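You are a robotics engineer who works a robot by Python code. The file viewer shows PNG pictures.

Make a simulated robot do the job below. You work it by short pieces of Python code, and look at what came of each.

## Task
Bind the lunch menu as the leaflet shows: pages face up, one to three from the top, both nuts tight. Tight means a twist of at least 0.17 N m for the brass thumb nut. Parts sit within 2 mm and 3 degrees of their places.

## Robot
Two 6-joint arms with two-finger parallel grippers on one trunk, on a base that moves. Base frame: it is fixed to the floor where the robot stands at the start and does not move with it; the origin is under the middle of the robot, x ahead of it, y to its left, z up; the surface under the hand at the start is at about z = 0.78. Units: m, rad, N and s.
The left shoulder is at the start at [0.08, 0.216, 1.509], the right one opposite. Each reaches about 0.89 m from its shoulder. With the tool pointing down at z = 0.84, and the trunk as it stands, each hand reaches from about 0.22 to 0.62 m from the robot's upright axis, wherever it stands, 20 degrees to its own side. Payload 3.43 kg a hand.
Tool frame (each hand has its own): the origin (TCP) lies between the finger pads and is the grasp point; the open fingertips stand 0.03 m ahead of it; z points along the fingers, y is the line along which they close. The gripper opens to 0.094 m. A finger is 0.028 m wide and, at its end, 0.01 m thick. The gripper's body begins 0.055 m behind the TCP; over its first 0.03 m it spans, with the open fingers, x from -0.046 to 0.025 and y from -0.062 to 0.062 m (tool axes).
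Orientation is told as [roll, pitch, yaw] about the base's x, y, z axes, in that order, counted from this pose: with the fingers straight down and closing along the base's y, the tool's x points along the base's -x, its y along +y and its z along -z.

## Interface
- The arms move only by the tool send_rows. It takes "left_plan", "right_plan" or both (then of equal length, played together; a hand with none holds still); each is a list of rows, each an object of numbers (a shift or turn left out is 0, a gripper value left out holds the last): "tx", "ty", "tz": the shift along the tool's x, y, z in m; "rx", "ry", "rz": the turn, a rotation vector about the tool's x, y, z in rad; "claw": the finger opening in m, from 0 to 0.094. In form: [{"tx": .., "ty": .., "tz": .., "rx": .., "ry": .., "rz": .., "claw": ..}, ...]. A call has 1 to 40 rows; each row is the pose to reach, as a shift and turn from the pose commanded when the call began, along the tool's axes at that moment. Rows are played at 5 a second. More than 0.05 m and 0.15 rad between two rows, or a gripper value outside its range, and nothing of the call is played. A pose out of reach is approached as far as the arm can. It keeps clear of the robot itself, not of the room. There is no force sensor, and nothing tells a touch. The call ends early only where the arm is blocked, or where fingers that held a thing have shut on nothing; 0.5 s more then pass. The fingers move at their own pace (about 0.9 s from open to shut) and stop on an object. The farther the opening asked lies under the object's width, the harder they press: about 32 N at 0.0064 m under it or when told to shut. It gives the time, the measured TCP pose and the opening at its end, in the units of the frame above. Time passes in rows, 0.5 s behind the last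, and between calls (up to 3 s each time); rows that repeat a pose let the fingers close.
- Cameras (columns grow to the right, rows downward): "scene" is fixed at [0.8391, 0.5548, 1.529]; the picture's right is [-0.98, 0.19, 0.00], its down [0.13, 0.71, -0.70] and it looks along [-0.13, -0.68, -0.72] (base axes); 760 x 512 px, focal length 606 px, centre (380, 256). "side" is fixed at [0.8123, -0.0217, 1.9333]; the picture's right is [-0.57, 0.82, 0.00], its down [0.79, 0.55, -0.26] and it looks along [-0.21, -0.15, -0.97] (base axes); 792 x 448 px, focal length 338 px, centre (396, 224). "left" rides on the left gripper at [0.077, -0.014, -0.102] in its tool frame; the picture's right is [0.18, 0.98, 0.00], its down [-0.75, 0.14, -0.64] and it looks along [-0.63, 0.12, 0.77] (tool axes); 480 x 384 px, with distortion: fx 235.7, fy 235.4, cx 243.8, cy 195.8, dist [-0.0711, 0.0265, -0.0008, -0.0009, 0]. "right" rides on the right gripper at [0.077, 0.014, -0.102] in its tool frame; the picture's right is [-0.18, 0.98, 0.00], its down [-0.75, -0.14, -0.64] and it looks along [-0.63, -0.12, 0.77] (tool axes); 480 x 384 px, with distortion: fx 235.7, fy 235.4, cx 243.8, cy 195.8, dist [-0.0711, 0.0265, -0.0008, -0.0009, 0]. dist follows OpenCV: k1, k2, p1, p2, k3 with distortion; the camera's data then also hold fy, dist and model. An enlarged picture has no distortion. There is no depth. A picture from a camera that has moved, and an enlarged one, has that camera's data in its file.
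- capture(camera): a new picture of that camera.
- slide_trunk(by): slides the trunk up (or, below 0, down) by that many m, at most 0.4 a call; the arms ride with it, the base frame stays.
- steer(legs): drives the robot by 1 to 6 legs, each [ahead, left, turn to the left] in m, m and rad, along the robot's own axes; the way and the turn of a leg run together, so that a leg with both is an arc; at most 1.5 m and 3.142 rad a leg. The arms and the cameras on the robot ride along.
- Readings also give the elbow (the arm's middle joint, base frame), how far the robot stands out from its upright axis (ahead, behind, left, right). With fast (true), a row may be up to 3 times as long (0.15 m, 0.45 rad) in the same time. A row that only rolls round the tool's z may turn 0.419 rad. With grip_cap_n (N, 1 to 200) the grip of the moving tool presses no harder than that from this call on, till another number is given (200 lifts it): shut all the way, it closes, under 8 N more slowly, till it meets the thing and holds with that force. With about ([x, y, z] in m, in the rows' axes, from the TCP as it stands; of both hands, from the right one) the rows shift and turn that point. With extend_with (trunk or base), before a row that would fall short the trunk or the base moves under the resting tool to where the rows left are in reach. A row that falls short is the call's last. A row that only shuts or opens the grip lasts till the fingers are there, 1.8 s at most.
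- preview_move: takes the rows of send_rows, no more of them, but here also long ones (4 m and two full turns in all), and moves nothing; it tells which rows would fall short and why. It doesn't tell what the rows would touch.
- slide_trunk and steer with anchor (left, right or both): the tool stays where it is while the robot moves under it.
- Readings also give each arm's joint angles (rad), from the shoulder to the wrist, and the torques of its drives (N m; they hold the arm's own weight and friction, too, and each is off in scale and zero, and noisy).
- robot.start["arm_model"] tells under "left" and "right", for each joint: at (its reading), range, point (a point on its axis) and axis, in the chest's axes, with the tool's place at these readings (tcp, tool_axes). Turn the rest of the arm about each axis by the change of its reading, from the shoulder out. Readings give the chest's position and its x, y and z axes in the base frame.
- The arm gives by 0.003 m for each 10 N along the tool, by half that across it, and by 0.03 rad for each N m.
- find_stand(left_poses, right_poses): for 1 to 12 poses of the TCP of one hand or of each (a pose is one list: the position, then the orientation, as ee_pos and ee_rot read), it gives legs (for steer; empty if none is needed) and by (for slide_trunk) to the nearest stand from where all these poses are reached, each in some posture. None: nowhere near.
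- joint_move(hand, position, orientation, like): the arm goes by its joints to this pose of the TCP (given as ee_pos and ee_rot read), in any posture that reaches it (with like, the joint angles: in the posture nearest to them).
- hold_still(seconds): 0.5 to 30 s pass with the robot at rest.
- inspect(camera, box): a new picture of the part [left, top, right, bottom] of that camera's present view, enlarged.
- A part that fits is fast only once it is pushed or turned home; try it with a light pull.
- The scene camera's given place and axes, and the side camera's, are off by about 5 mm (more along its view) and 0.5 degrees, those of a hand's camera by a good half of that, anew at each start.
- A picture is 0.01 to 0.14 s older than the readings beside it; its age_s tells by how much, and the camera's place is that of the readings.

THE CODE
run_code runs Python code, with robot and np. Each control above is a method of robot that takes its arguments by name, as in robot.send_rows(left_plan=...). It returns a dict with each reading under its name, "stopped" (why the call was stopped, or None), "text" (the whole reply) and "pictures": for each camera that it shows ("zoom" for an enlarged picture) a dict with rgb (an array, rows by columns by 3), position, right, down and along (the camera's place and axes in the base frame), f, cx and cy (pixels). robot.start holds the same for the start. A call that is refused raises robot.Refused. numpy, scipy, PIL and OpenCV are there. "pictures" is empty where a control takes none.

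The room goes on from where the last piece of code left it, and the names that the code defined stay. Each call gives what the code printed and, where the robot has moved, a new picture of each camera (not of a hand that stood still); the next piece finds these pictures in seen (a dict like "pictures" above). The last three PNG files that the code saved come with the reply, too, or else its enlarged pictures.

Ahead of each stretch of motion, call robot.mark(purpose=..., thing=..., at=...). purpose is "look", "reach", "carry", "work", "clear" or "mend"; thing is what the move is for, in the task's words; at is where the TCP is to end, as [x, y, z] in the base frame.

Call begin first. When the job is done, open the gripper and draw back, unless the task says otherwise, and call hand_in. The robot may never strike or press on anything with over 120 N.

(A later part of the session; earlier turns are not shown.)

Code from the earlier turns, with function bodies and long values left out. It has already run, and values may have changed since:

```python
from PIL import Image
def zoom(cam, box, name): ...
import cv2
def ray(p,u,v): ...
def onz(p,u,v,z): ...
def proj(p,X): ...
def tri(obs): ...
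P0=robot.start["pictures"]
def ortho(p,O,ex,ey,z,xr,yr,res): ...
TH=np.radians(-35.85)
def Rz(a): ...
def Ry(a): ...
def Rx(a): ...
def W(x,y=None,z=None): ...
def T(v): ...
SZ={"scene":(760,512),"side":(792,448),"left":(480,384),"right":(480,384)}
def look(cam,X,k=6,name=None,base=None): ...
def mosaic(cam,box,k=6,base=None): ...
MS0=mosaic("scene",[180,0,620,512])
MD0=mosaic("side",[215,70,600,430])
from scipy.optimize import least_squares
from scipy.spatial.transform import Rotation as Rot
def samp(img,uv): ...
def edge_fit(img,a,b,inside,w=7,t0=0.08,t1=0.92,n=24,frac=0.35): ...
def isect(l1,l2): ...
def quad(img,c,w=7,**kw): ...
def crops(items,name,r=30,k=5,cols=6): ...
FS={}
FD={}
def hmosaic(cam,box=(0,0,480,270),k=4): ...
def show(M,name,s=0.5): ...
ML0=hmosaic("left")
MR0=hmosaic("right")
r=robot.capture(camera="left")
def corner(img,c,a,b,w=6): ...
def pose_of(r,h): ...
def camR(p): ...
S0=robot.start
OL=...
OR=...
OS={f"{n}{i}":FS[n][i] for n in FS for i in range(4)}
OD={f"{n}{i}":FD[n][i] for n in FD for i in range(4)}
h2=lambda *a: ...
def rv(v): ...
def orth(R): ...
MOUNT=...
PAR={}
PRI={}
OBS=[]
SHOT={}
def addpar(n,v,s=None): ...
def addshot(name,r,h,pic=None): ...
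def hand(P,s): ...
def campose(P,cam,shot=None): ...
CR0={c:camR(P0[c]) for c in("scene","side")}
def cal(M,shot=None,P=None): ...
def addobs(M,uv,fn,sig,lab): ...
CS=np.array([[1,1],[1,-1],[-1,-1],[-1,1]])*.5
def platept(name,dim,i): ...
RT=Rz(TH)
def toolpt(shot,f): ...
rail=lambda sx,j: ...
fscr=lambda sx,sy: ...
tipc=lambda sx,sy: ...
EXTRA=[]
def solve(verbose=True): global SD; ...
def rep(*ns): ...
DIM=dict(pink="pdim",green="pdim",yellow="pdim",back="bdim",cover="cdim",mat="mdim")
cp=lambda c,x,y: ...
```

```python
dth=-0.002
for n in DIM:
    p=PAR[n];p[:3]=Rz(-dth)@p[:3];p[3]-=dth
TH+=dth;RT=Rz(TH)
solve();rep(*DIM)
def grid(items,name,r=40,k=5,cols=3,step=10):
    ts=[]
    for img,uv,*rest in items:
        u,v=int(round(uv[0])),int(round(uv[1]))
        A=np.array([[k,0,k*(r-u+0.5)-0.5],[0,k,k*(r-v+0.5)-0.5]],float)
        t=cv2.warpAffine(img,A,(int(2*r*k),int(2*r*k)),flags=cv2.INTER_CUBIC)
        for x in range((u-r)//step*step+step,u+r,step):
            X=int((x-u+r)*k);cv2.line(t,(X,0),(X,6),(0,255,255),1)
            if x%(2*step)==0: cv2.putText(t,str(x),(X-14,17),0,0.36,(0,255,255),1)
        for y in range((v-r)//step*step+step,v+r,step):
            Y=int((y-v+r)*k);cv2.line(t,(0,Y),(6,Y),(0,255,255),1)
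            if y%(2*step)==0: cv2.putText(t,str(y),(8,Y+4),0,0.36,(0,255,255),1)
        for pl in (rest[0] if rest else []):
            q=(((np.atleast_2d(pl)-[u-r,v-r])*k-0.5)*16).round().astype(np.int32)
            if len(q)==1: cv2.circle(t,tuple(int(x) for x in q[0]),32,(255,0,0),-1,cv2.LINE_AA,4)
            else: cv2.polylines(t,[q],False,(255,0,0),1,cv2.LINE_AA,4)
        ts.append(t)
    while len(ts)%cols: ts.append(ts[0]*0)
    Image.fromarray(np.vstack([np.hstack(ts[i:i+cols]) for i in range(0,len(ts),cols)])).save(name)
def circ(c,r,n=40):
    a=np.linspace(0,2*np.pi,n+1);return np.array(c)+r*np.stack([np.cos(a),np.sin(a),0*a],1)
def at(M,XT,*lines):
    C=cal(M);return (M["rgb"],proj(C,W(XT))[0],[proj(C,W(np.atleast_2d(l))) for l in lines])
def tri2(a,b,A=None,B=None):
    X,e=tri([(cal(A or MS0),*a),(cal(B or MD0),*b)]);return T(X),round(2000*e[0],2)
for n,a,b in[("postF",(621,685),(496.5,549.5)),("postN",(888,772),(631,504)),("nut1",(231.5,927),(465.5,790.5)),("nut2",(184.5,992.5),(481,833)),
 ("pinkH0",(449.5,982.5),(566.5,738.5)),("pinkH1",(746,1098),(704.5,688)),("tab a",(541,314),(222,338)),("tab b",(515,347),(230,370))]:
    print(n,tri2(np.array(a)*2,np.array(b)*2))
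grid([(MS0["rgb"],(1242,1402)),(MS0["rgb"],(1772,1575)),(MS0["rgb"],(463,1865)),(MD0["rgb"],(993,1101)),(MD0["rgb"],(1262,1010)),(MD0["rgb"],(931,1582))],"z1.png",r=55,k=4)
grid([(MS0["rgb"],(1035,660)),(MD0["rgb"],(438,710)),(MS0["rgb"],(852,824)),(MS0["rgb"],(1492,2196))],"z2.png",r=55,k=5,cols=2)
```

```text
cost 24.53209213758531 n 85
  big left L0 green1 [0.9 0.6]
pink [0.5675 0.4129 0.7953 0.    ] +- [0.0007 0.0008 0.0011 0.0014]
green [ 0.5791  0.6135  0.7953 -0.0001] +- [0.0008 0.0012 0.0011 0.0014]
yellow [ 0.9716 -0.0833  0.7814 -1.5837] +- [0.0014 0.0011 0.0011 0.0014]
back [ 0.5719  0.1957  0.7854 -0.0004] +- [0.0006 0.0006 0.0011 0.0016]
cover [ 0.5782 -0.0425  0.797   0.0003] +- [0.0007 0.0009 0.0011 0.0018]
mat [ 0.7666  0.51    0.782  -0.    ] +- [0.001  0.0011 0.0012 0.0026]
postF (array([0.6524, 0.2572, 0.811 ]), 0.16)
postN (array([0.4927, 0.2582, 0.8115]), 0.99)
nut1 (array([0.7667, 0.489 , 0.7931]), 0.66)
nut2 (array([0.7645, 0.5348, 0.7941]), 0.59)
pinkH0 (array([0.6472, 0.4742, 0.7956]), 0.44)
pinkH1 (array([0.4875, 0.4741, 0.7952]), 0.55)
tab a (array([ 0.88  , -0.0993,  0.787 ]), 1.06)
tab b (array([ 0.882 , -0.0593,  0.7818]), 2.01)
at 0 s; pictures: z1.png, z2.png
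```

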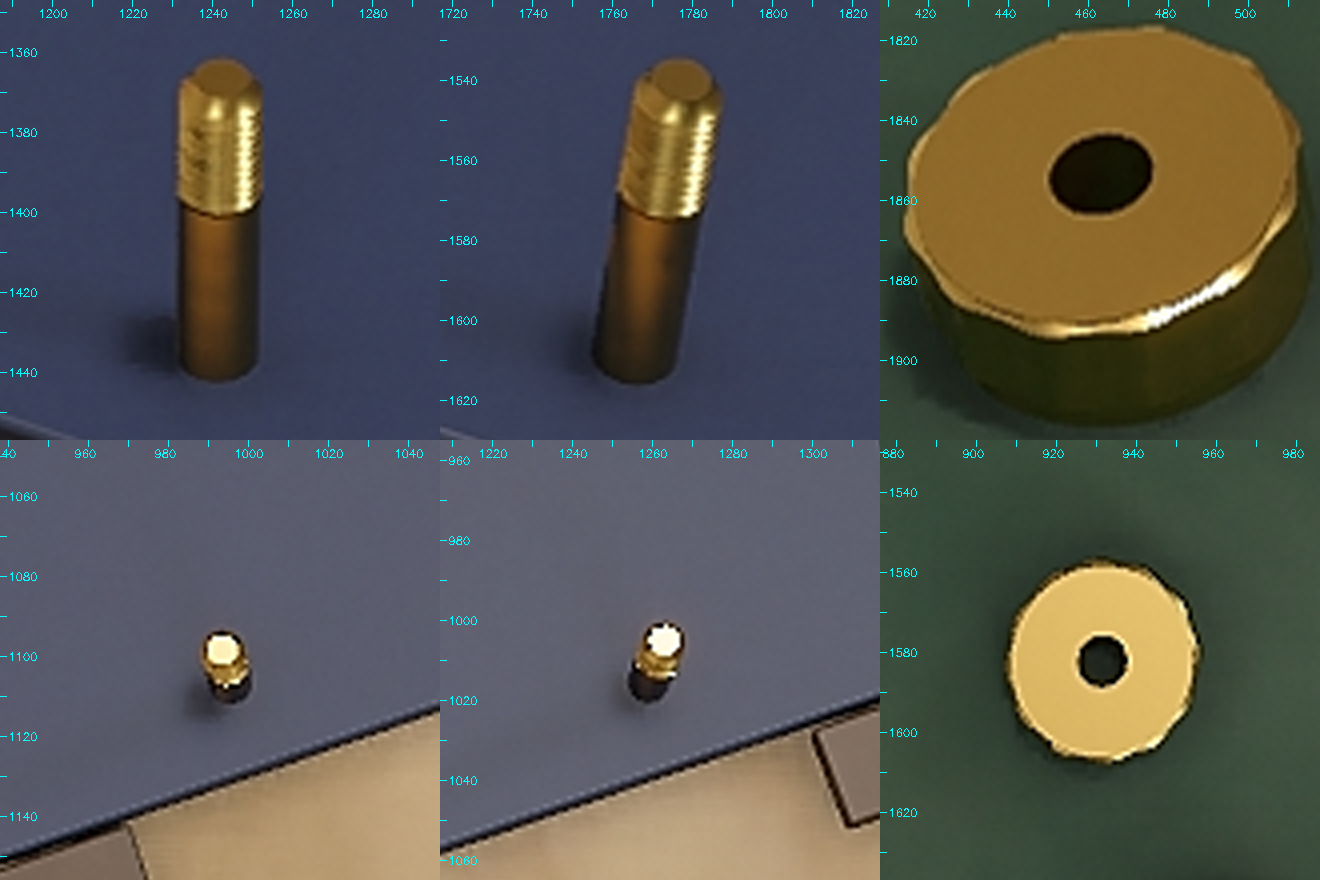

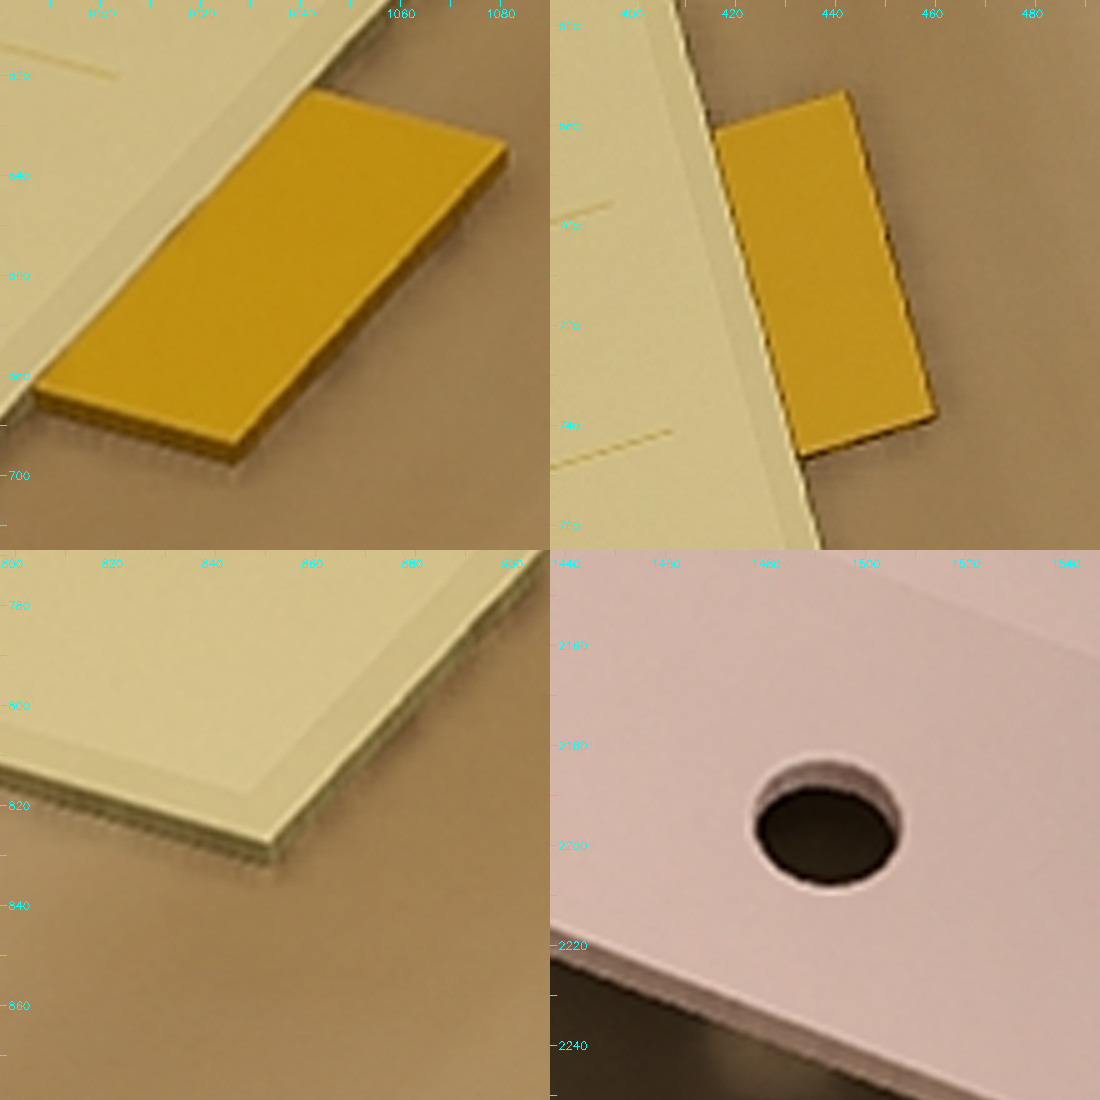

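```python
CSn=cal(MS0);CDn=cal(MD0)
print("postF top",tri2((1242.3,1366.3),(993.2,1098)),"base",T(onz(CSn,1241.3,1434.8,PAR["back"][2])))
print("postN top",tri2((1777.2,1539.7),(1263,1005.3)),"base",T(onz(CSn,1765.5,1607.5,PAR["back"][2])))
def mmpx(C,X): return 1000*((W(X)-C["position"])@C["along"])/C["f"]
def vpx(C,X): a=proj(C,[W(X),W(np.array(X)+[0,0,.001])]);return a[1]-a[0]
print("post dia",21*mmpx(CSn,[.652,.257,.8]),"top flat",14.5*mmpx(CSn,[.652,.257,.81]),vpx(CSn,[.652,.257,.8]))
print("hole dia",29.3*mmpx(CSn,[.4875,.474,.795]),"thick",5/vpx(CSn,[.4875,.474,.795])[1], 4.2/vpx(CSn,[.9,.04,.78])[1])
print("nut dia",98*mmpx(CSn,[.7667,.489,.794]),47.5*mmpx(CDn,[.7667,.489,.794]),"hole",25*mmpx(CSn,[.7667,.489,.794]),vpx(CSn,[.7667,.489,.794]))
zy=PAR["yellow"][2]
for a,b in[((1081,633.6),(443,672.6)),((1026.5,693.5),(460.7,737.3)),((1042.5,622.5),(415.3,680.6)),((986.5,682),(432.5,746))]: print("tab",tri2(a,b),T(onz(CSn,*a,zy)))
# table corners, rails, blocks
for n,uv in dict(backR=(23,174),frontR=(514,27),frontL=(886,961)).items(): print(n,T(onz(CDn,*np.array(uv)*2,.7795)))
print("front edge",T(onz(CSn,2*1092,2*715,.7795)),T(onz(CSn,2*768,2*1534,.7795)))
for n,uv in dict(r1=(453,391),r2=(558,356),r2e=(460,92),r1e=(365,127),l1=(654,965),l2=(770,919),b1a=(241,213),b1b=(288,200),b2a=(271,313),b2b=(320,298)).items(): print(n,T(onz(CDn,*np.array(uv)*2,.7935)))
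print("skirting",T(onz(CDn,2*600,2*214,0)),T(onz(CDn,2*900,2*118,0)),T(onz(CSn,2*1065,2*840,0)),T(onz(CSn,2*1318,2*922,0)))
print("leaflet",tri2((2*311,2*637),(2*332,2*625)),tri2((2*11,2*188),(2*102,2*654)))
o,d=ray(CSn,2*533,2*50);o=T(o);d=T(d);print("room corner",[o+d*(y-o[1])/d[1] for y in(-.5,-.53,-.55)])
print("rod foot",tri2((2*1265,2*1052),(2*696,2*348)))
grid([(MD0["rgb"],(540,270)),(MD0["rgb"],(840,210)),(MS0["rgb"],(1620,390)),(MS0["rgb"],(2010,490))],"z2.png",r=60,k=5,cols=2)
```

```text
postF top (array([0.6522, 0.257 , 0.8124]), 0.11) base [0.652  0.2576 0.7854]
postN top (array([0.4923, 0.2573, 0.8127]), 0.0) base [0.4923 0.2574 0.7854]
post dia 6.030916517594229 top flat 4.135259500795396 [ 0.0434 -2.4945]
hole dia 6.968233278045073 thick -2.1348629133183374 -1.7634394022880204
nut dia 25.241217708432703 25.25101710412154 hole 6.439086150110383 [-0.5559 -2.4295]
tab (array([ 0.8818, -0.1038,  0.7817]), 0.71) [ 0.8822 -0.1039  0.7814]
tab (array([ 0.8824, -0.0602,  0.7816]), 0.72) [ 0.8828 -0.0602  0.7814]
tab (array([ 0.8986, -0.1047,  0.7813]), 0.02) [ 0.8985 -0.1045  0.7814]
tab (array([ 0.8994, -0.0608,  0.7813]), 0.01) [ 0.8993 -0.0606  0.7814]
backR [ 1.0622 -0.4003  0.7795]
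frontR [ 0.4069 -0.4007  0.7795]
frontL [0.4095 0.7934 0.7795]
front edge [0.4052 0.1327 0.7795] [0.405  0.6544 0.7795]
r1 [0.64   0.0585 0.7935]
r2 [0.5088 0.0581 0.7935]
r2e [ 0.5067 -0.3214  0.7935]
r1e [ 0.6359 -0.3128  0.7935]
l1 [0.6379 0.7139 0.7935]
l2 [0.5094 0.7132 0.7935]
b1a [ 0.8151 -0.2481  0.7935]
b1b [ 0.7555 -0.2461  0.7935]
b2a [ 0.8156 -0.1076  0.7935]
b2b [ 0.7547 -0.1069  0.7935]
skirting [ 0.2057 -0.4906  0.    ] [-0.4855 -0.4918  0.    ] [ 0.4393 -0.4983  0.    ] [ 0.1618 -0.4992  0.    ]
leaflet (array([0.8527, 0.2719, 0.7822]), 0.56) (array([1.0031, 0.2722, 1.0438]), 1.5)
room corner [array([ 1.0853, -0.5   ,  0.7776]), array([ 1.1006, -0.53  ,  0.762 ]), array([ 1.1108, -0.55  ,  0.7515])]
rod foot (array([ 0.2161, -0.045 ,  0.3191]), 0.36)
at 0 s; pictures: z2.png
```

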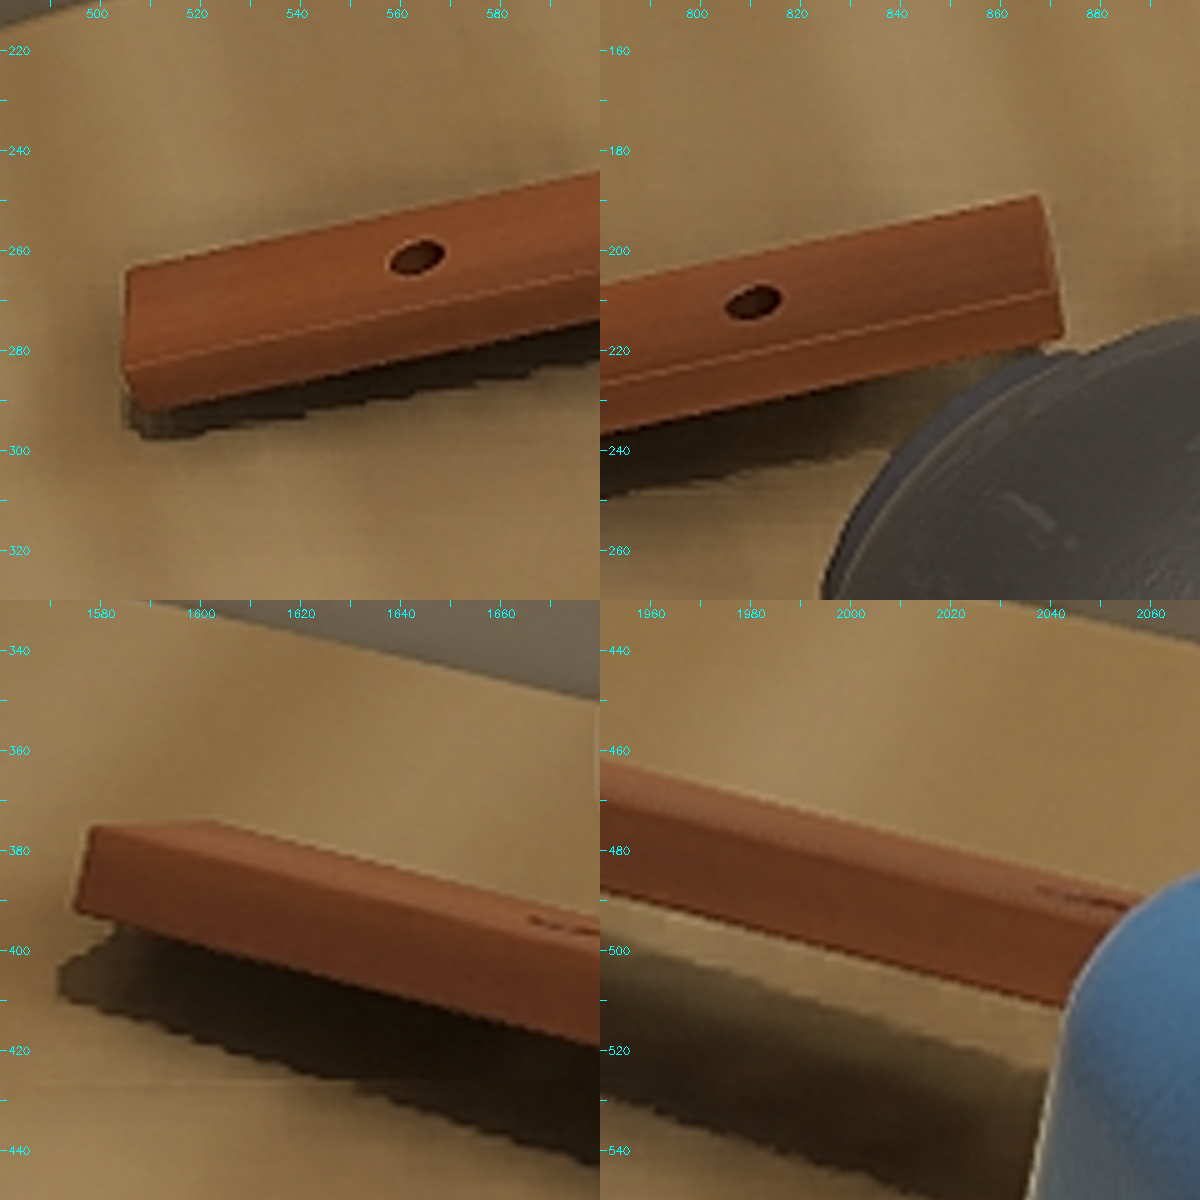

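```python
AM=S0["arm_model"]
def fk(h,q,pts=False):
    m=AM[h];R=np.eye(3);t=np.zeros(3);P=[]
    for i in range(7):
        p=np.array(m["point"][i]);a=np.array(m["axis"][i]);P.append(R@p+t)
        if np.linalg.norm(a)<.5: continue
        Ri=rv(a/np.linalg.norm(a)*(q[i]-m["at"][i]));t=t+R@(p-Ri@p);R=R@Ri
    out=R@np.array(m["tcp"])+t,R@orth(np.array(m["tool_axes"]).T)
    return (*out,np.array(P)) if pts else out
ACT=[0,1,3,4,5,6]
def ik(h,p,R,q0=None):
    m=AM[h];q0=np.array(m["at"] if q0 is None else q0,float);rg=np.array(m["range"])[ACT]
    def f(x):
        q=np.zeros(7);q[ACT]=x;t,Rr=fk(h,q);return np.r_[t-p,0.3*Rot.from_matrix(Rr@R.T).as_rotvec()]
    s=least_squares(f,np.clip(q0[ACT],rg[:,0]+1e-3,rg[:,1]-1e-3),bounds=(rg[:,0],rg[:,1]))
    q=np.zeros(7);q[ACT]=s.x;return q,np.linalg.norm(s.fun)
D0=np.diag([-1.,1,-1])
def down(yaw): return Rz(yaw)@D0
def chk(h,b,zc,p,R,q0=None,lab=""):
    q,e=ik(h,np.array(p)-[b[0],b[1],zc],R,q0);el=fk(h,q,True)[2][3]+[b[0],b[1],zc]
    print(f"{lab:12s}",h[0],q[ACT].round(2),"err",round(e,4),"elbow",el.round(2));return q
for b,zc in[((0.22,0.15),1.33),((0.2,0.15),1.30),((0.24,0.15),1.36)]:
    print(b,zc)
    for lab,h,p,y in[("pink","left",(.507,.325,.82),np.pi/2),("pinkP","left",(.512,.108,.85),np.pi/2),("pinkP","left",(.512,.108,.812),np.pi/2),("green","left",(.64,.526,.82),np.pi/2),("greenP","left",(.632,.108,.86),np.pi/2),
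      ("yel","right",(.884,-.082,.809),0),("yelP","right",(.572,.108,.86),np.pi/2),("nut","left",(.765,.535,.812),0),("postN","left",(.492,.257,.85),0),("bar","right",(.655,-.32,.82),0),("barP","right",(.572,.257,.83),0)]:
        chk(h,b,zc,p,down(y),lab=lab)
```

```text
(0.22, 0.15) 1.33
pink         l [-0.19 -0.4   2.22  0.   -1.82  1.76] err 0.0 elbow [0.2  0.39 0.98]
pinkP        l [-0.88 -0.03  2.    0.   -1.97  2.45] err 0.0 elbow [0.32 0.35 0.97]
pinkP        l [-0.88 -0.05  1.9   0.   -1.85  2.45] err 0.0 elbow [0.31 0.35 0.97]
green        l [ 0.44  0.07  1.79 -0.   -1.86  1.13] err 0.0 elbow [0.35 0.39 0.97]
greenP       l [-0.66  0.21  1.74  0.   -1.95  2.23] err 0.0 elbow [0.39 0.3  0.98]
yel          r [ 0.03  0.75  0.7   0.   -1.45 -0.03] err 0.0 elbow [ 0.57 -0.07  1.09]
yelP         r [-0.57 -0.05  2.05  0.   -2.   -1.  ] err 0.0 elbow [ 0.32 -0.06  0.97]
nut          l [ 0.35  0.4   1.3  -0.   -1.71 -0.35] err 0.0 elbow [0.46 0.43 1.01]
postN        l [-0.51 -0.35  2.28  0.   -1.93  0.51] err 0.0 elbow [0.22 0.41 0.98]
bar          r [ 0.62  0.23  1.58 -0.   -1.81 -0.62] err 0.0 elbow [ 0.4  -0.14  0.99]
barP         r [-0.87  0.2   1.66  0.   -1.85  0.87] err 0.0 elbow [0.37 0.02 0.98]
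(0.2, 0.15) 1.3
pink         l [-0.18 -0.32  2.26  0.   -1.94  1.75] err 0.0 elbow [0.2  0.38 0.94]
pinkP        l [-0.84  0.01  2.02  0.   -2.01  2.41] err 0.0113 elbow [0.31 0.33 0.94]
pinkP        l [-0.84  0.    1.94  0.   -1.94  2.41] err 0.0 elbow [0.3  0.34 0.94]
green        l [ 0.42  0.13  1.8  -0.   -1.94  1.15] err 0.0 elbow [0.36 0.4  0.95]
greenP       l [-0.63  0.27  1.74  0.   -2.01  2.2 ] err 0.0024 elbow [0.39 0.29 0.96]
yel          r [ 0.03  0.83  0.64  0.   -1.47 -0.03] err 0.0 elbow [ 0.57 -0.07  1.08]
yelP         r [-0.54 -0.01  2.06  0.   -2.01 -1.03] err 0.0189 elbow [ 0.31 -0.05  0.94]
nut          l [ 0.34  0.46  1.3  -0.   -1.76 -0.34] err 0.0 elbow [0.46 0.43 0.99]
postN        l [-0.47 -0.29  2.32  0.   -2.01  0.47] err 0.0086 elbow [0.22 0.4  0.94]
bar          r [ 0.6   0.29  1.59 -0.   -1.88 -0.6 ] err 0.0 elbow [ 0.4  -0.14  0.96]
barP         r [-0.83  0.25  1.68  0.   -1.93  0.83] err 0.0 elbow [0.36 0.03 0.96]
(0.24, 0.15) 1.36
pink         l [-0.21 -0.46  2.17  0.   -1.71  1.78] err 0.0 elbow [0.19 0.39 1.02]
pinkP        l [-0.93 -0.08  1.95  0.   -1.87  2.5 ] err 0.0 elbow [0.32 0.36 1.  ]
pinkP        l [-0.93 -0.1   1.85  0.   -1.75  2.5 ] err 0.0 elbow [0.32 0.36 1.  ]
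green        l [ 0.46  0.01  1.76 -0.   -1.77  1.11] err 0.0 elbow [0.36 0.38 1.  ]
greenP       l [-0.69  0.15  1.72  0.   -1.87  2.26] err 0.0 elbow [0.39 0.31 1.01]
yel          r [ 0.03  0.68  0.72  0.   -1.41 -0.03] err 0.0 elbow [ 0.58 -0.07  1.1 ]
yelP         r [-0.6  -0.12  2.02  0.   -1.9  -0.97] err 0.0 elbow [ 0.31 -0.07  1.  ]
nut          l [ 0.36  0.34  1.3  -0.   -1.64 -0.36] err 0.0 elbow [0.47 0.42 1.03]
postN        l [-0.56 -0.42  2.23  0.   -1.82  0.56] err 0.0 elbow [0.22 0.43 1.01]
bar          r [ 0.65  0.18  1.55 -0.   -1.73 -0.65] err 0.0 elbow [ 0.4  -0.13  1.01]
barP         r [-0.91  0.15  1.62  0.   -1.77  0.91] err 0.0 elbow [0.38 0.01 1.01]
at 0 s; pictures: none, as the robot has not moved
```

```python
Cs=cal(P0["scene"])
def plane(C,a,b):
    o,d1=ray(C,*a);_,d2=ray(C,*b);n=np.cross(d1,d2);return n,n@o
for a,b in[(((601,350),(757,146)),((696,348),(892,0))),(((624,463),(759,298)),((818,458),(1055,0)))]:
    n1,c1=plane(Cs,*a);n2,c2_=plane(CDn,*(np.array(b)*2))
    for z in(.32,.7,.78,1.0,1.3): print(z,np.linalg.solve(np.array([n1,n2,[0,0,1]]),[c1,c2_,z]))
for uv in[(548,385),(556,410),(575,440),(600,490),(560,352)]: print(uv,onz(Cs,*uv,.22),onz(Cs,*uv,.1))
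a=zoom("scene",[480,200,760,512],"z1.png");b=zoom("side",[420,0,792,280],"z2.png")
def rpy(R):
    y,p,r=Rot.from_matrix(R@D0).as_euler("ZYX");return [r,p,y]
def wp(p,R): return [*map(float,W(p)),*map(float,rpy(RT@R))]
print(robot.find_stand(left_poses=[wp((.507,.325,.82),down(np.pi/2)),wp((.512,.108,.85),down(np.pi/2)),wp((.64,.526,.82),down(np.pi/2))],right_poses=[wp((.884,-.082,.809),down(0)),wp((.572,.108,.86),down(np.pi/2))]))
```

```text
0.32 [ 0.1526 -0.1629  0.32  ]
0.7 [ 0.0895 -0.1498  0.7   ]
0.78 [ 0.0762 -0.1471  0.78  ]
1.0 [ 0.0396 -0.1395  1.    ]
1.3 [-0.0103 -0.1292  1.3   ]
0.32 [0.225  0.1072 0.32  ]
0.7 [0.1087 0.0536 0.7   ]
0.78 [0.0842 0.0423 0.78  ]
1.0 [0.0168 0.0112 1.    ]
1.3 [-0.075  -0.0312  1.3   ]
(548, 385) [ 0.2684 -0.1517  0.22  ] [ 0.2164 -0.2165  0.1   ]
(556, 410) [ 0.2756 -0.0829  0.22  ] [ 0.2243 -0.1414  0.1   ]
(575, 440) [ 0.2622 -0.0017  0.22  ] [ 0.2096 -0.0528  0.1   ]
(600, 490) [0.2563 0.1184 0.22  ] [0.2032 0.0784 0.1   ]
(560, 352) [ 0.2006 -0.2387  0.22  ] [ 0.1424 -0.3115  0.1   ]
{'stopped': None, 'text': 'legs: [[0.3, -0.075, 0.0], [0.0, 0.0, -0.524]]\nby: -0.1', 'legs': [[0.3, -0.075, 0.0], [0.0, 0.0, -0.524]], 'by': -0.1, 'pictures': {}}
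at 0 s; pictures: scene, side, z1.png, z2.png
```

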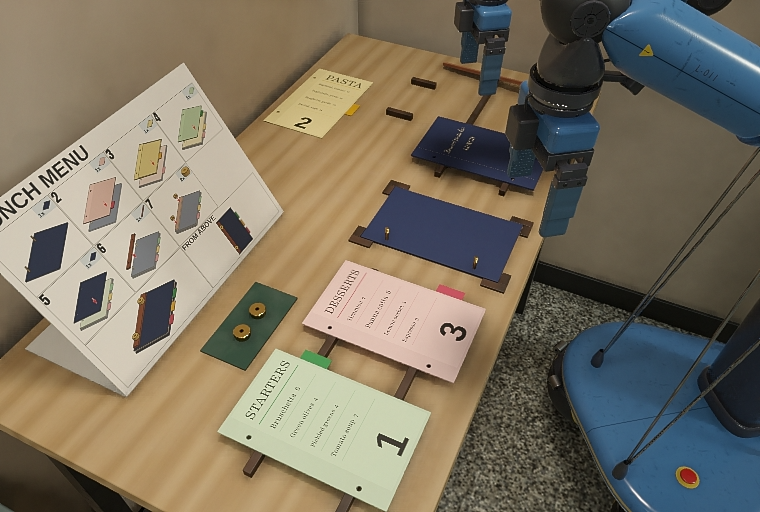

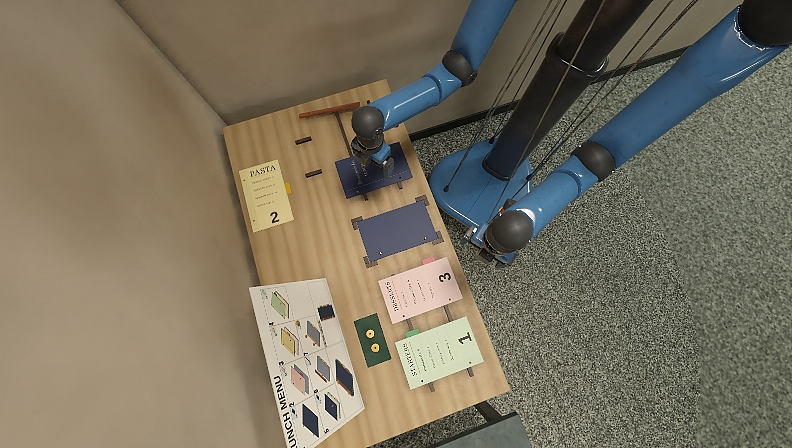

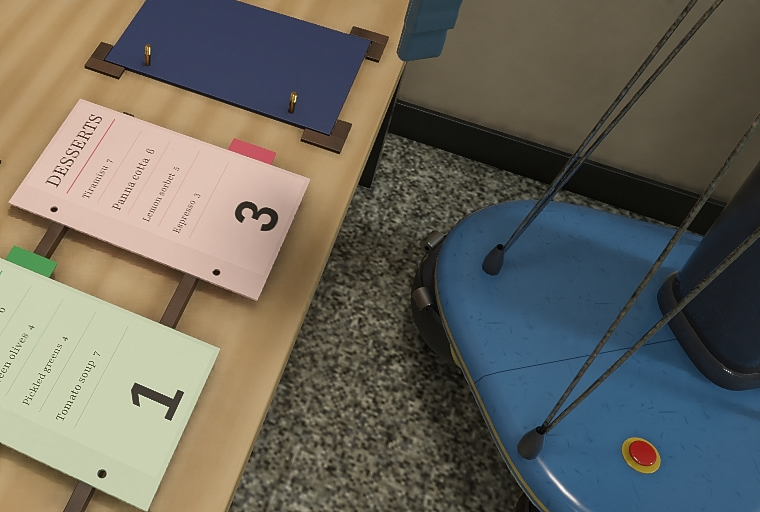

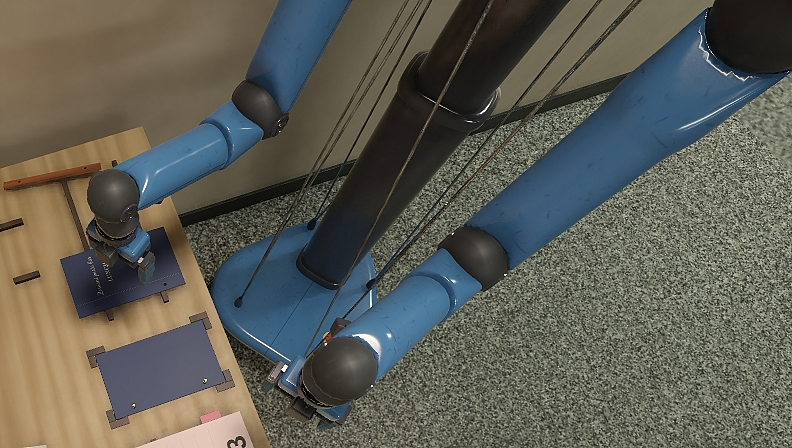

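```python
def mark(purpose,thing,pT): robot.mark(purpose=purpose,thing=thing,at=[float(x) for x in W(pT)])
def arc(d,th):
    if abs(th)<1e-6: return [float(d[0]),float(d[1]),0.]
    s,c=np.sin(th)/th,(1-np.cos(th))/th
    a=np.linalg.solve([[s,-c],[c,s]],d[:2]);return [float(a[0]),float(a[1]),float(th)]
def poseT(r,h): t,R=pose_of(r,h);return T(t),RT.T@R
def status(r):
    print("t",r["time_s"],"stopped",r["stopped"],"base",T([*r["robot x, y, heading"][:2],0])[:2],round(r["robot x, y, heading"][2]-TH,4),"chest",T(r["chest position"]))
    for h in("left","right"):
        t,R=poseT(r,h);print(" ",h,t,np.round(rpy(R),4),"w",r[h+"_gripper_width"],"q",r[h+"_joint angles"],"tau",r[h+"_joint torques"])
mark("reach","page 3 (pink)",(.507,.325,.82))
leg=arc(W(.23,.16,0),TH);print(leg)
r=robot.steer(legs=[leg]);print(r["text"]);status(r);r1=r
```

```text
[0.2726141625042153, 0.08252617360741625, -0.6277005368399672]
time_s: 3.3
left_ee_pos: [0.7666, -0.2803, 1.0958]
left_ee_rot: [0.001, 0.0, -0.636]
left_gripper_width: 0.0939
left_joint angles: [-0.293, 0.463, 0.0, 1.539, 0.0, -2.004, 0.293]
left_joint torques: [-0.53, 14.16, -0.77, 9.49, -0.16, -0.01, 0.15]
left_elbow: [0.585, -0.0392, 1.2002]
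right_ee_pos: [0.4851, -0.5579, 1.026]
right_ee_rot: [-0.001, -0.001, -0.635]
right_gripper_width: 0.0938
right_joint angles: [0.243, 0.225, 0.0, 1.677, 0.0, -1.902, -0.243]
right_joint torques: [-0.39, 11.54, 0.59, 9.86, -0.01, 0.11, 0.02]
right_elbow: [0.2843, -0.319, 1.1617]
trunk travel left (down, up): [-0.84, 0.0]
robot x, y, heading: [0.2736, -0.0071, -0.637]
stands out: [0.606, 0.38, 0.348, 0.381]
chest position: [0.274, -0.0064, 1.5084]
chest axes: [[0.805, -0.5932, 0.0005], [0.5932, 0.805, 0.0004], [-0.0006, 0.0, 1.0]]
t 3.3 stopped None base [0.2256 0.1549] -0.0093 chest [0.2255 0.1557 1.5084]
  left [0.7851 0.2233 1.0958] [ 0.001   0.     -0.0083] w 0.0939 q [-0.293, 0.463, 0.0, 1.539, 0.0, -2.004, 0.293] tau [-0.53, 14.16, -0.77, 9.49, -0.16, -0.01, 0.15]
  right [ 0.7203 -0.1667  1.026 ] [-0.001  -0.001  -0.0073] w 0.0938 q [0.243, 0.225, 0.0, 1.677, 0.0, -1.902, -0.243] tau [-0.39, 11.54, 0.59, 9.86, -0.01, 0.11, 0.02]
at 3 s; pictures: scene, right, left, side
```

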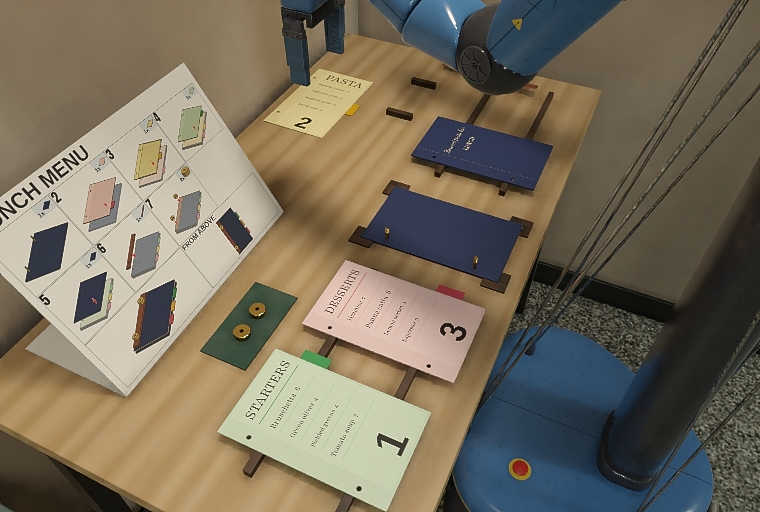

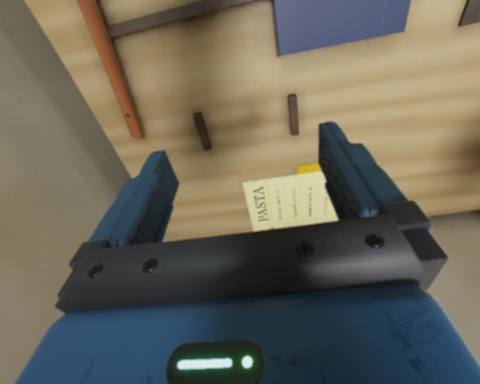

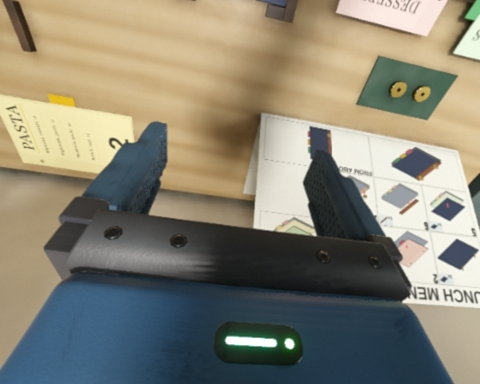

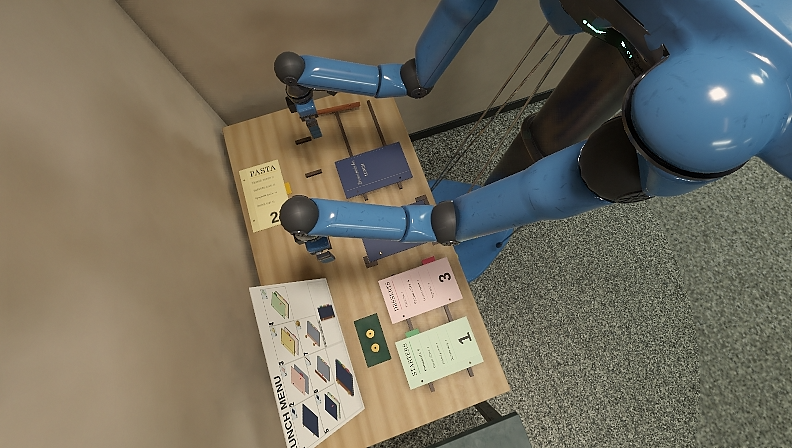

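```python
ML1=hmosaic("left",(0,0,480,184));MR1=hmosaic("right",(60,0,420,240))
addshot("L1",r1,"left",ML1);addshot("R1",r1,"right",MR1);ML1["shot"]="L1";MR1["shot"]="R1"
def autoc(M,keys,Lpx=120,w=10):
    C=cal(M);out={}
    for k in keys:
        n,i=k[:-1],int(k[-1]);f=lambda j:platept(n,DIM[n],j%4)(PAR)
        c=proj(C,f(i))[0];ds=[]
        for j in(i-1,i+1):
            d=proj(C,f(i)+0.15*(f(j)-f(i)))[0]-c;ds.append(d/np.linalg.norm(d)*Lpx)
        try:
            c1=corner(M["rgb"],c,c+ds[0],c+ds[1],w);c1=corner(M["rgb"],c1,c1+ds[0],c1+ds[1],4)
            out[k]=c1;print(k,c1.round(1),(c1-c).round(1))
        except Exception as e: print(k,"fail",e)
    return out
def addc(M,O,s=.6):
    for k,uv in O.items():
        n=k[:-1];addobs(M,uv,platept(n,DIM[n],int(k[-1])),s*{"back":2.,"mat":3,"cover":1.5}.get(n,1),k)
O1=autoc(ML1,["yellow2","yellow0","pink0","pink1","green1","mat0","mat1","mat2","mat3"],70);O2=autoc(MR1,["yellow1","cover0","cover1"])
crops([(ML1["rgb"],v,k) for k,v in O1.items()]+[(MR1["rgb"],v,k) for k,v in O2.items()],"z1.png",r=16,k=5,cols=8)
show(MR1,"z2.png",.8);show(ML1,"z3.png",.6)
```

```text
yellow2 [574.1 515.8] [-1.2  1.7]
yellow0 [111.2 700.5] [-0.3  2.1]
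pink0 [1800.   169.7] [-2.9  1.9]
pink1 [1415.3   75.6] [-3.1  2.7]
green1 [1912.1  240.9] [-3.3  1.8]
mat0 [1796.7  525.4] [-1.3  1. ]
mat1 [1492.2  465.9] [-0.9  1.2]
mat2 [1594.4  255.9] [-2.5  4.5]
mat3 [1934.8  333.3] [-3.6  3.9]
yellow1 [784.  785.4] [0.4 0.3]
cover0 [1466.1  151.3] [-3.7  3.6]
cover1 [939.1 268.3] [0.3 3.2]
at 3 s; pictures: z1.png, z2.png, z3.png
```

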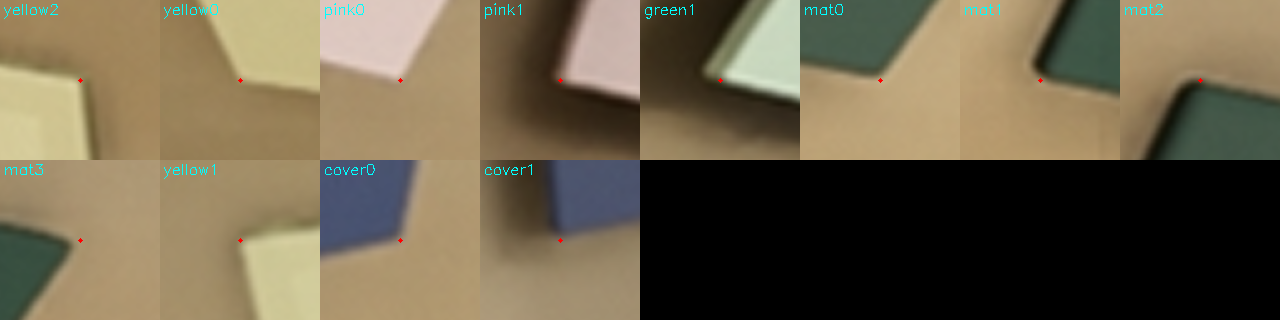

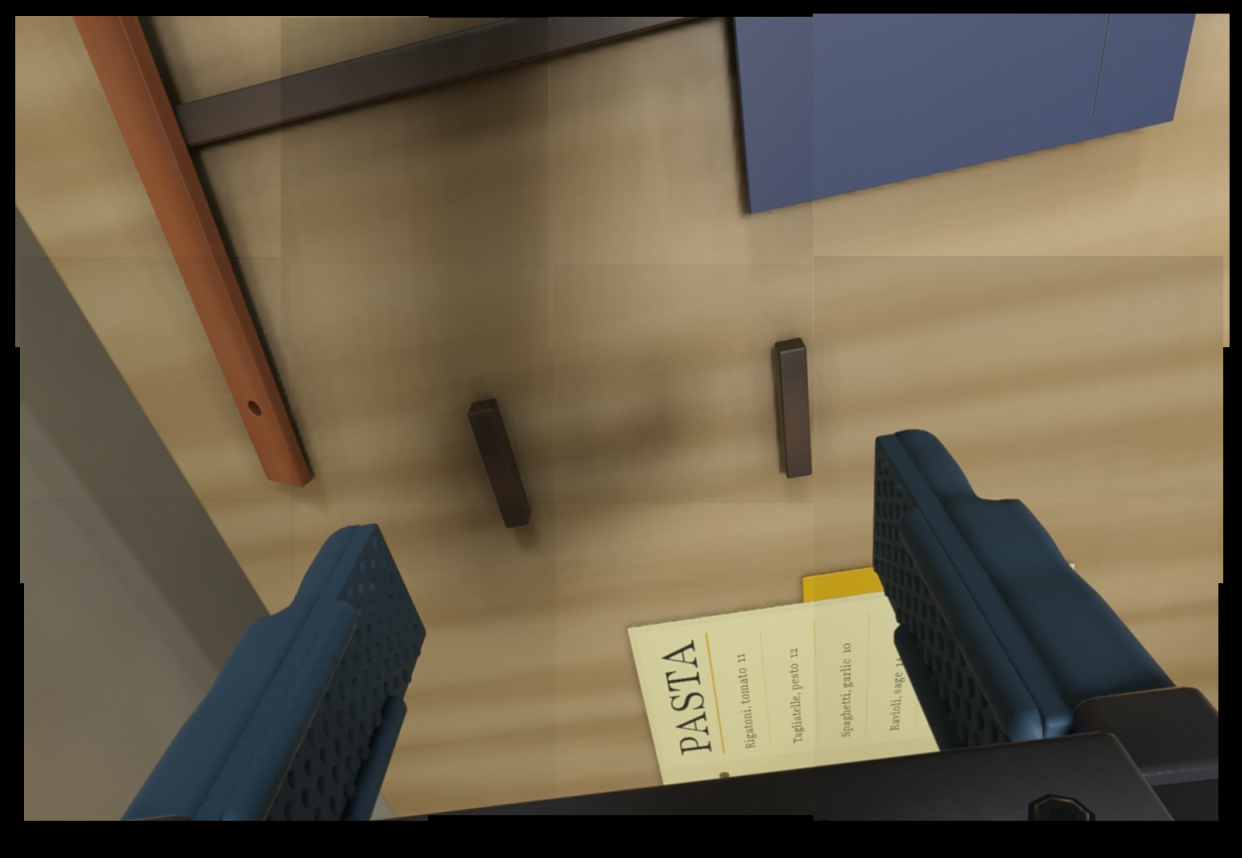

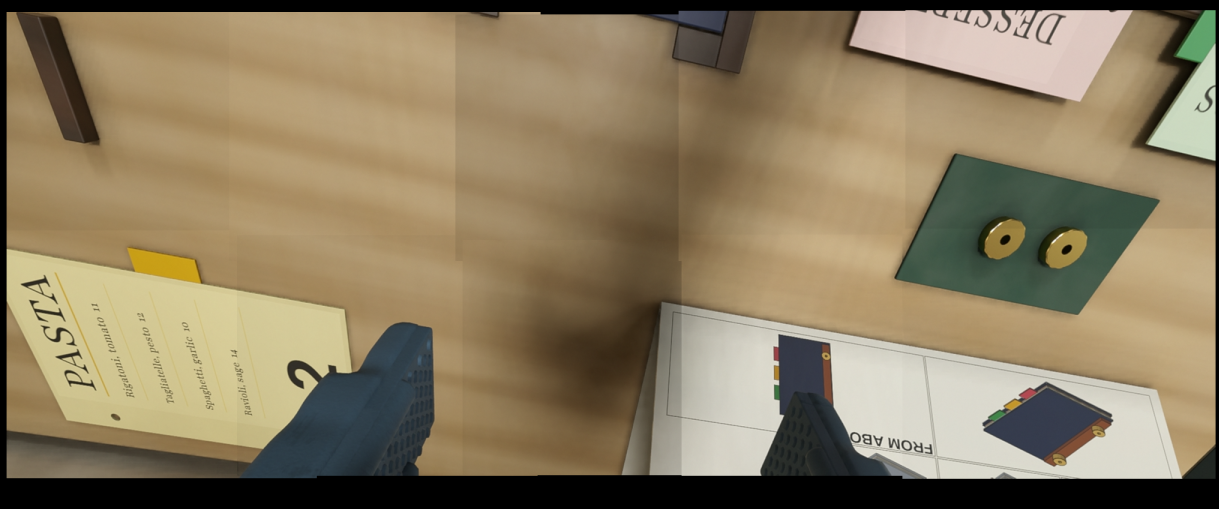

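```python
addc(ML1,O1);addc(MR1,O2)
addpar("postF",[.652,.257,.8125]);addpar("postN",[.492,.257,.8125])
fp=lambda n:(lambda P:RT@P[n])
addobs(MS0,(1242.3,1366.3),fp("postF"),.5,"pF");addobs(MD0,(993.2,1098),fp("postF"),.4,"pF");addobs(MS0,(1777.2,1539.7),fp("postN"),.5,"pN");addobs(MD0,(1263,1005.3),fp("postN"),.4,"pN")
solve();rep(*PAR)
CSn=cal(MS0);CDn=cal(MD0)
for n,pts in dict(pink=[(778,853),(856,879)],green=[(376,1049),(456,1082)]).items():
    for uv in pts: print(n,T(onz(CSn,*np.array(uv)*2,PAR[n][2]))-PAR[n][:3])
from scipy.interpolate import PchipInterpolator
CMD={};CLAW={"left":.094,"right":.094}
def traj(h,wps,v=.2,wv=.6,tmin=.4,blend=.5):
    # wps: (pos, R or None, claw or None) in table axes; corners are rounded; eased at both ends
    p0,R0=CMD[h];P=[p0];Q=[np.zeros(3)];C=[CLAW[h]];Rs=[R0]
    for w in wps:
        P.append(np.array(w[0],float));Rs.append(w[1] if len(w)>1 and w[1] is not None else Rs[-1]);C.append(w[2] if len(w)>2 and w[2] is not None else C[-1])
    P=np.array(P);ang=[np.linalg.norm(Rot.from_matrix(Rs[i].T@Rs[i+1]).as_rotvec()) for i in range(len(wps))]
    dt=np.maximum.reduce([np.linalg.norm(np.diff(P,axis=0),axis=1)/v,np.array(ang)/wv,np.abs(np.diff(C))/.1,np.full(len(wps),.15)])
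    tk=np.r_[0,np.cumsum(dt)];Tt=tk[-1]
    from scipy.spatial.transform import Slerp
    sl=Slerp(tk,Rot.from_matrix(np.array(Rs)))
    n=max(int(np.ceil(max(Tt+blend,tmin)/.2)),1);sc=(Tt+blend)/(n*.2);out=[]
    for i in range(1,n+1):
        ts=np.clip(i*.2*sc-np.linspace(0,blend,21),0,Tt)
        out.append((np.array([np.interp(ts,tk,P[:,j]).mean() for j in range(3)]),sl(ts).mean().as_matrix(),float(np.interp(ts,tk,C).mean())))
    return out
def torows(h,tr,claw=True):
    p0,R0=CMD[h];rows=[];last=CLAW[h]
    for p,R,c in tr:
        d=R0.T@(p-p0);q=Rot.from_matrix(R0.T@R).as_rotvec()
        row=dict(zip(("tx","ty","tz","rx","ry","rz"),map(float,[*d,*q])))
        if abs(c-last)>1e-6: row["claw"]=float(np.clip(c,0,.094));last=c
        rows.append(row)
    return rows
LOG=[]
def play(left=None,right=None,preview=False,quiet=False,**kw):
    tr={h:list(t) for h,t in(("left",left),("right",right)) if t};n=max(map(len,tr.values()))
    for t in tr.values(): t+= [t[-1]]*(n-len(t))
    a={h+"_plan":torows(h,t) for h,t in tr.items()}
    if preview: print(n,"rows:",robot.preview_move(**a)["text"]);return
    global LAST
    r=robot.send_rows(**a,**kw);LAST=r
    for h,t in tr.items(): CMD[h]=(t[-1][0],t[-1][1]);CLAW[h]=t[-1][2]
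    LOG.append((r,dict(CMD)))
    if r["stopped"] or "short" in r["text"]: print("!!",r["text"])
    if not quiet:
        print("t",r["time_s"],"rows",n,"chest z",r["chest position"][2])
        for h in tr:
            t,R=poseT(r,h);print(" ",h,t,np.round(rpy(R),4),"err mm",((t-CMD[h][0])*1000).round(1),"mrad",(Rot.from_matrix(R@CMD[h][1].T).as_rotvec()*1000).round(1),"w",r[h+"_gripper_width"],"\n    q",r[h+"_joint angles"],"tau",r[h+"_joint torques"])
    return r
r=robot.slide_trunk(by=-0.16);status(r);r2=r
for h in("left","right"):
    a,A=poseT(r1,h);b,B=poseT(r2,h);CMD[h]=((a-[0,0,.16]+b)/2,down(rpy(orth(A+B))[2]))
print(CMD)
```

```text
cost 28.53203967153274 n 101
scene [ 0.0031 -0.0003 -0.0011 -0.0102  0.0049 -0.0007] +- [0.001  0.0008 0.0016 0.0005 0.0008 0.0009]
side [-0.002  -0.0009  0.0086 -0.0004  0.0035  0.0025] +- [0.0015 0.0016 0.0017 0.0014 0.0012 0.0011]
left [ 0.0011  0.0014 -0.0033 -0.0027  0.0052  0.0009] +- [0.0001 0.0004 0.0006 0.0013 0.0012 0.0009]
right [ 0.0011  0.0002  0.0014 -0.0024 -0.0023 -0.0027] +- [0.0001 0.0004 0.0006 0.0012 0.0012 0.001 ]
L0 [-0.0002  0.     -0.0005 -0.0001 -0.0005  0.0006] +- [0.0005 0.0006 0.0005 0.0009 0.001  0.0009]
R0 [ 0.0006 -0.0005  0.0002  0.0007  0.0002 -0.0006] +- [0.0004 0.0005 0.0004 0.0009 0.001  0.0009]
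pdim [0.244  0.1449] +- [0.0004 0.0002]
bdim [0.2491 0.1487] +- [0.0005 0.0003]
cdim [0.2497 0.1497] +- [0.0005 0.0003]
mdim [0.0807 0.1498] +- [0.0004 0.0004]
pink [0.5677 0.4129 0.795  0.0005] +- [0.0005 0.0006 0.0009 0.0011]
green [0.5792 0.6136 0.7949 0.0003] +- [0.0007 0.0009 0.0009 0.0011]
yellow [ 0.9723 -0.0835  0.781  -1.5833] +- [0.0009 0.0007 0.0009 0.0012]
back [ 0.5722  0.1956  0.7851 -0.    ] +- [0.0005 0.0005 0.0009 0.0014]
mat [0.767  0.5102 0.7817 0.0005] +- [0.0007 0.0008 0.0009 0.0022]
cover [ 0.5786 -0.0428  0.7965  0.0007] +- [0.0005 0.0005 0.0009 0.0015]
rail [ 0.024   0.0216  0.0394 -0.0632] +- [0.0002 0.0001 0.0002 0.0006]
fscr [ 0.0075  0.0167 -0.0479] +- [0.0001 0.0006 0.0007]
tip [0.0141 0.0007 0.0301] +- [0.0002 0.0002 0.0005]
L1 [ 0.0001  0.0005 -0.0002  0.0003  0.0001 -0.0002] +- [0.0005 0.0005 0.0004 0.0009 0.0011 0.0009]
R1 [-0.0004 -0.      0.0006  0.0001  0.     -0.    ] +- [0.0005 0.0006 0.0005 0.0011 0.0011 0.001 ]
postF [0.6526 0.257  0.812 ] +- [0.0005 0.0006 0.0009]
postN [0.4925 0.2572 0.8124] +- [0.0005 0.0006 0.0009]
pink [-0.038  -0.0888  0.    ]
pink [-0.0818 -0.0894  0.    ]
green [ 0.0819 -0.0889 -0.    ]
green [ 0.0378 -0.0886  0.    ]
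t 5.8 stopped None base [0.2257 0.155 ] -0.0093 chest [0.2269 0.156  1.3492]
  left [0.7841 0.2241 0.9353] [ 0.001   0.     -0.0083] w 0.0939 q [-0.293, 0.463, 0.0, 1.541, 0.0, -2.004, 0.293] tau [-0.35, 14.58, -1.01, 9.42, -0.15, -0.05, 0.04]
  right [ 0.7217 -0.1667  0.8667] [-0.001  -0.001  -0.0073] w 0.0938 q [0.244, 0.225, 0.0, 1.677, 0.0, -1.902, -0.244] tau [-0.73, 11.74, 0.2, 9.22, -0.02, 0.22, 0.04]
{'left': (array([0.7846, 0.2237, 0.9356]), array([[-1.    ,  0.0083,  0.    ],
       [ 0.0083,  1.    ,  0.    ],
       [ 0.    ,  0.    , -1.    ]])), 'right': (array([ 0.721 , -0.1667,  0.8663]), array([[-1.    ,  0.0073,  0.    ],
       [ 0.0073,  1.    ,  0.    ],
       [ 0.    ,  0.    , -1.    ]]))}
at 6 s; pictures: scene, right, left, side
```

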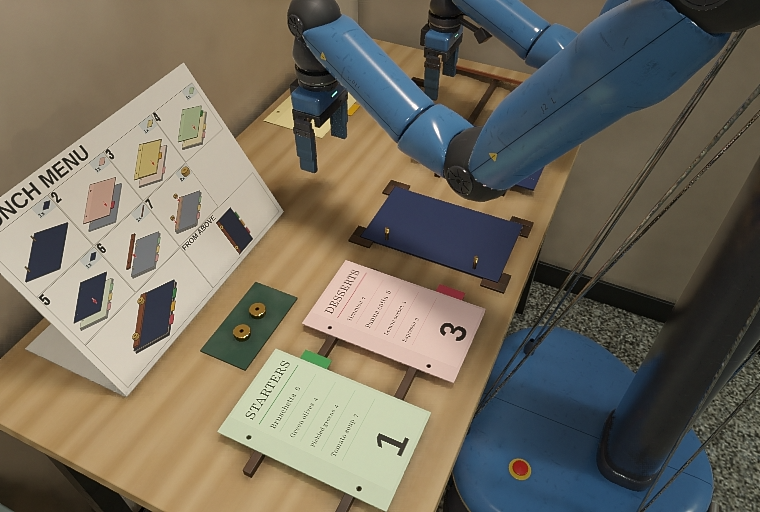

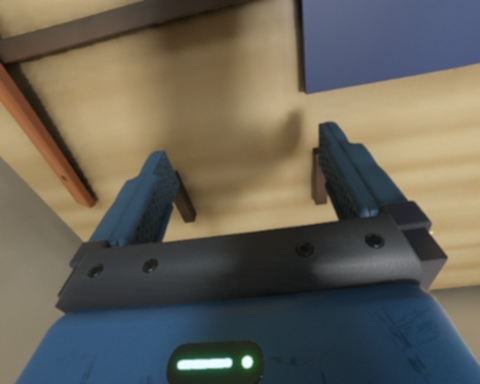

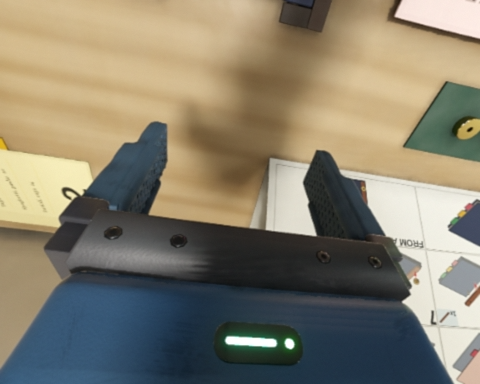

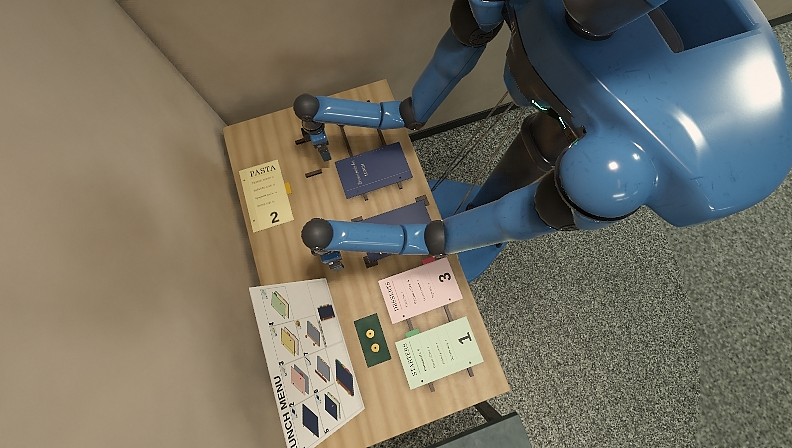

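```python
R90=down(np.pi/2)
tr=traj("left",[((.5077,.325,.868),R90,.058),((.5077,.325,.836),)])
play(left=tr,preview=True)
```

```text
17 rows: left hand would fall short: row 2, 3, 4, 5, 6, 7, 8, 9, 10, 11, 12 (row 2: joint 5 at its end (1 is at the shoulder); short by 0.006 m and 0.035 rad; another posture of the arm reaches the last pose; with extend_with the robot looks for a place from which the rows are in reach)
at 6 s; pictures: scene, side
```

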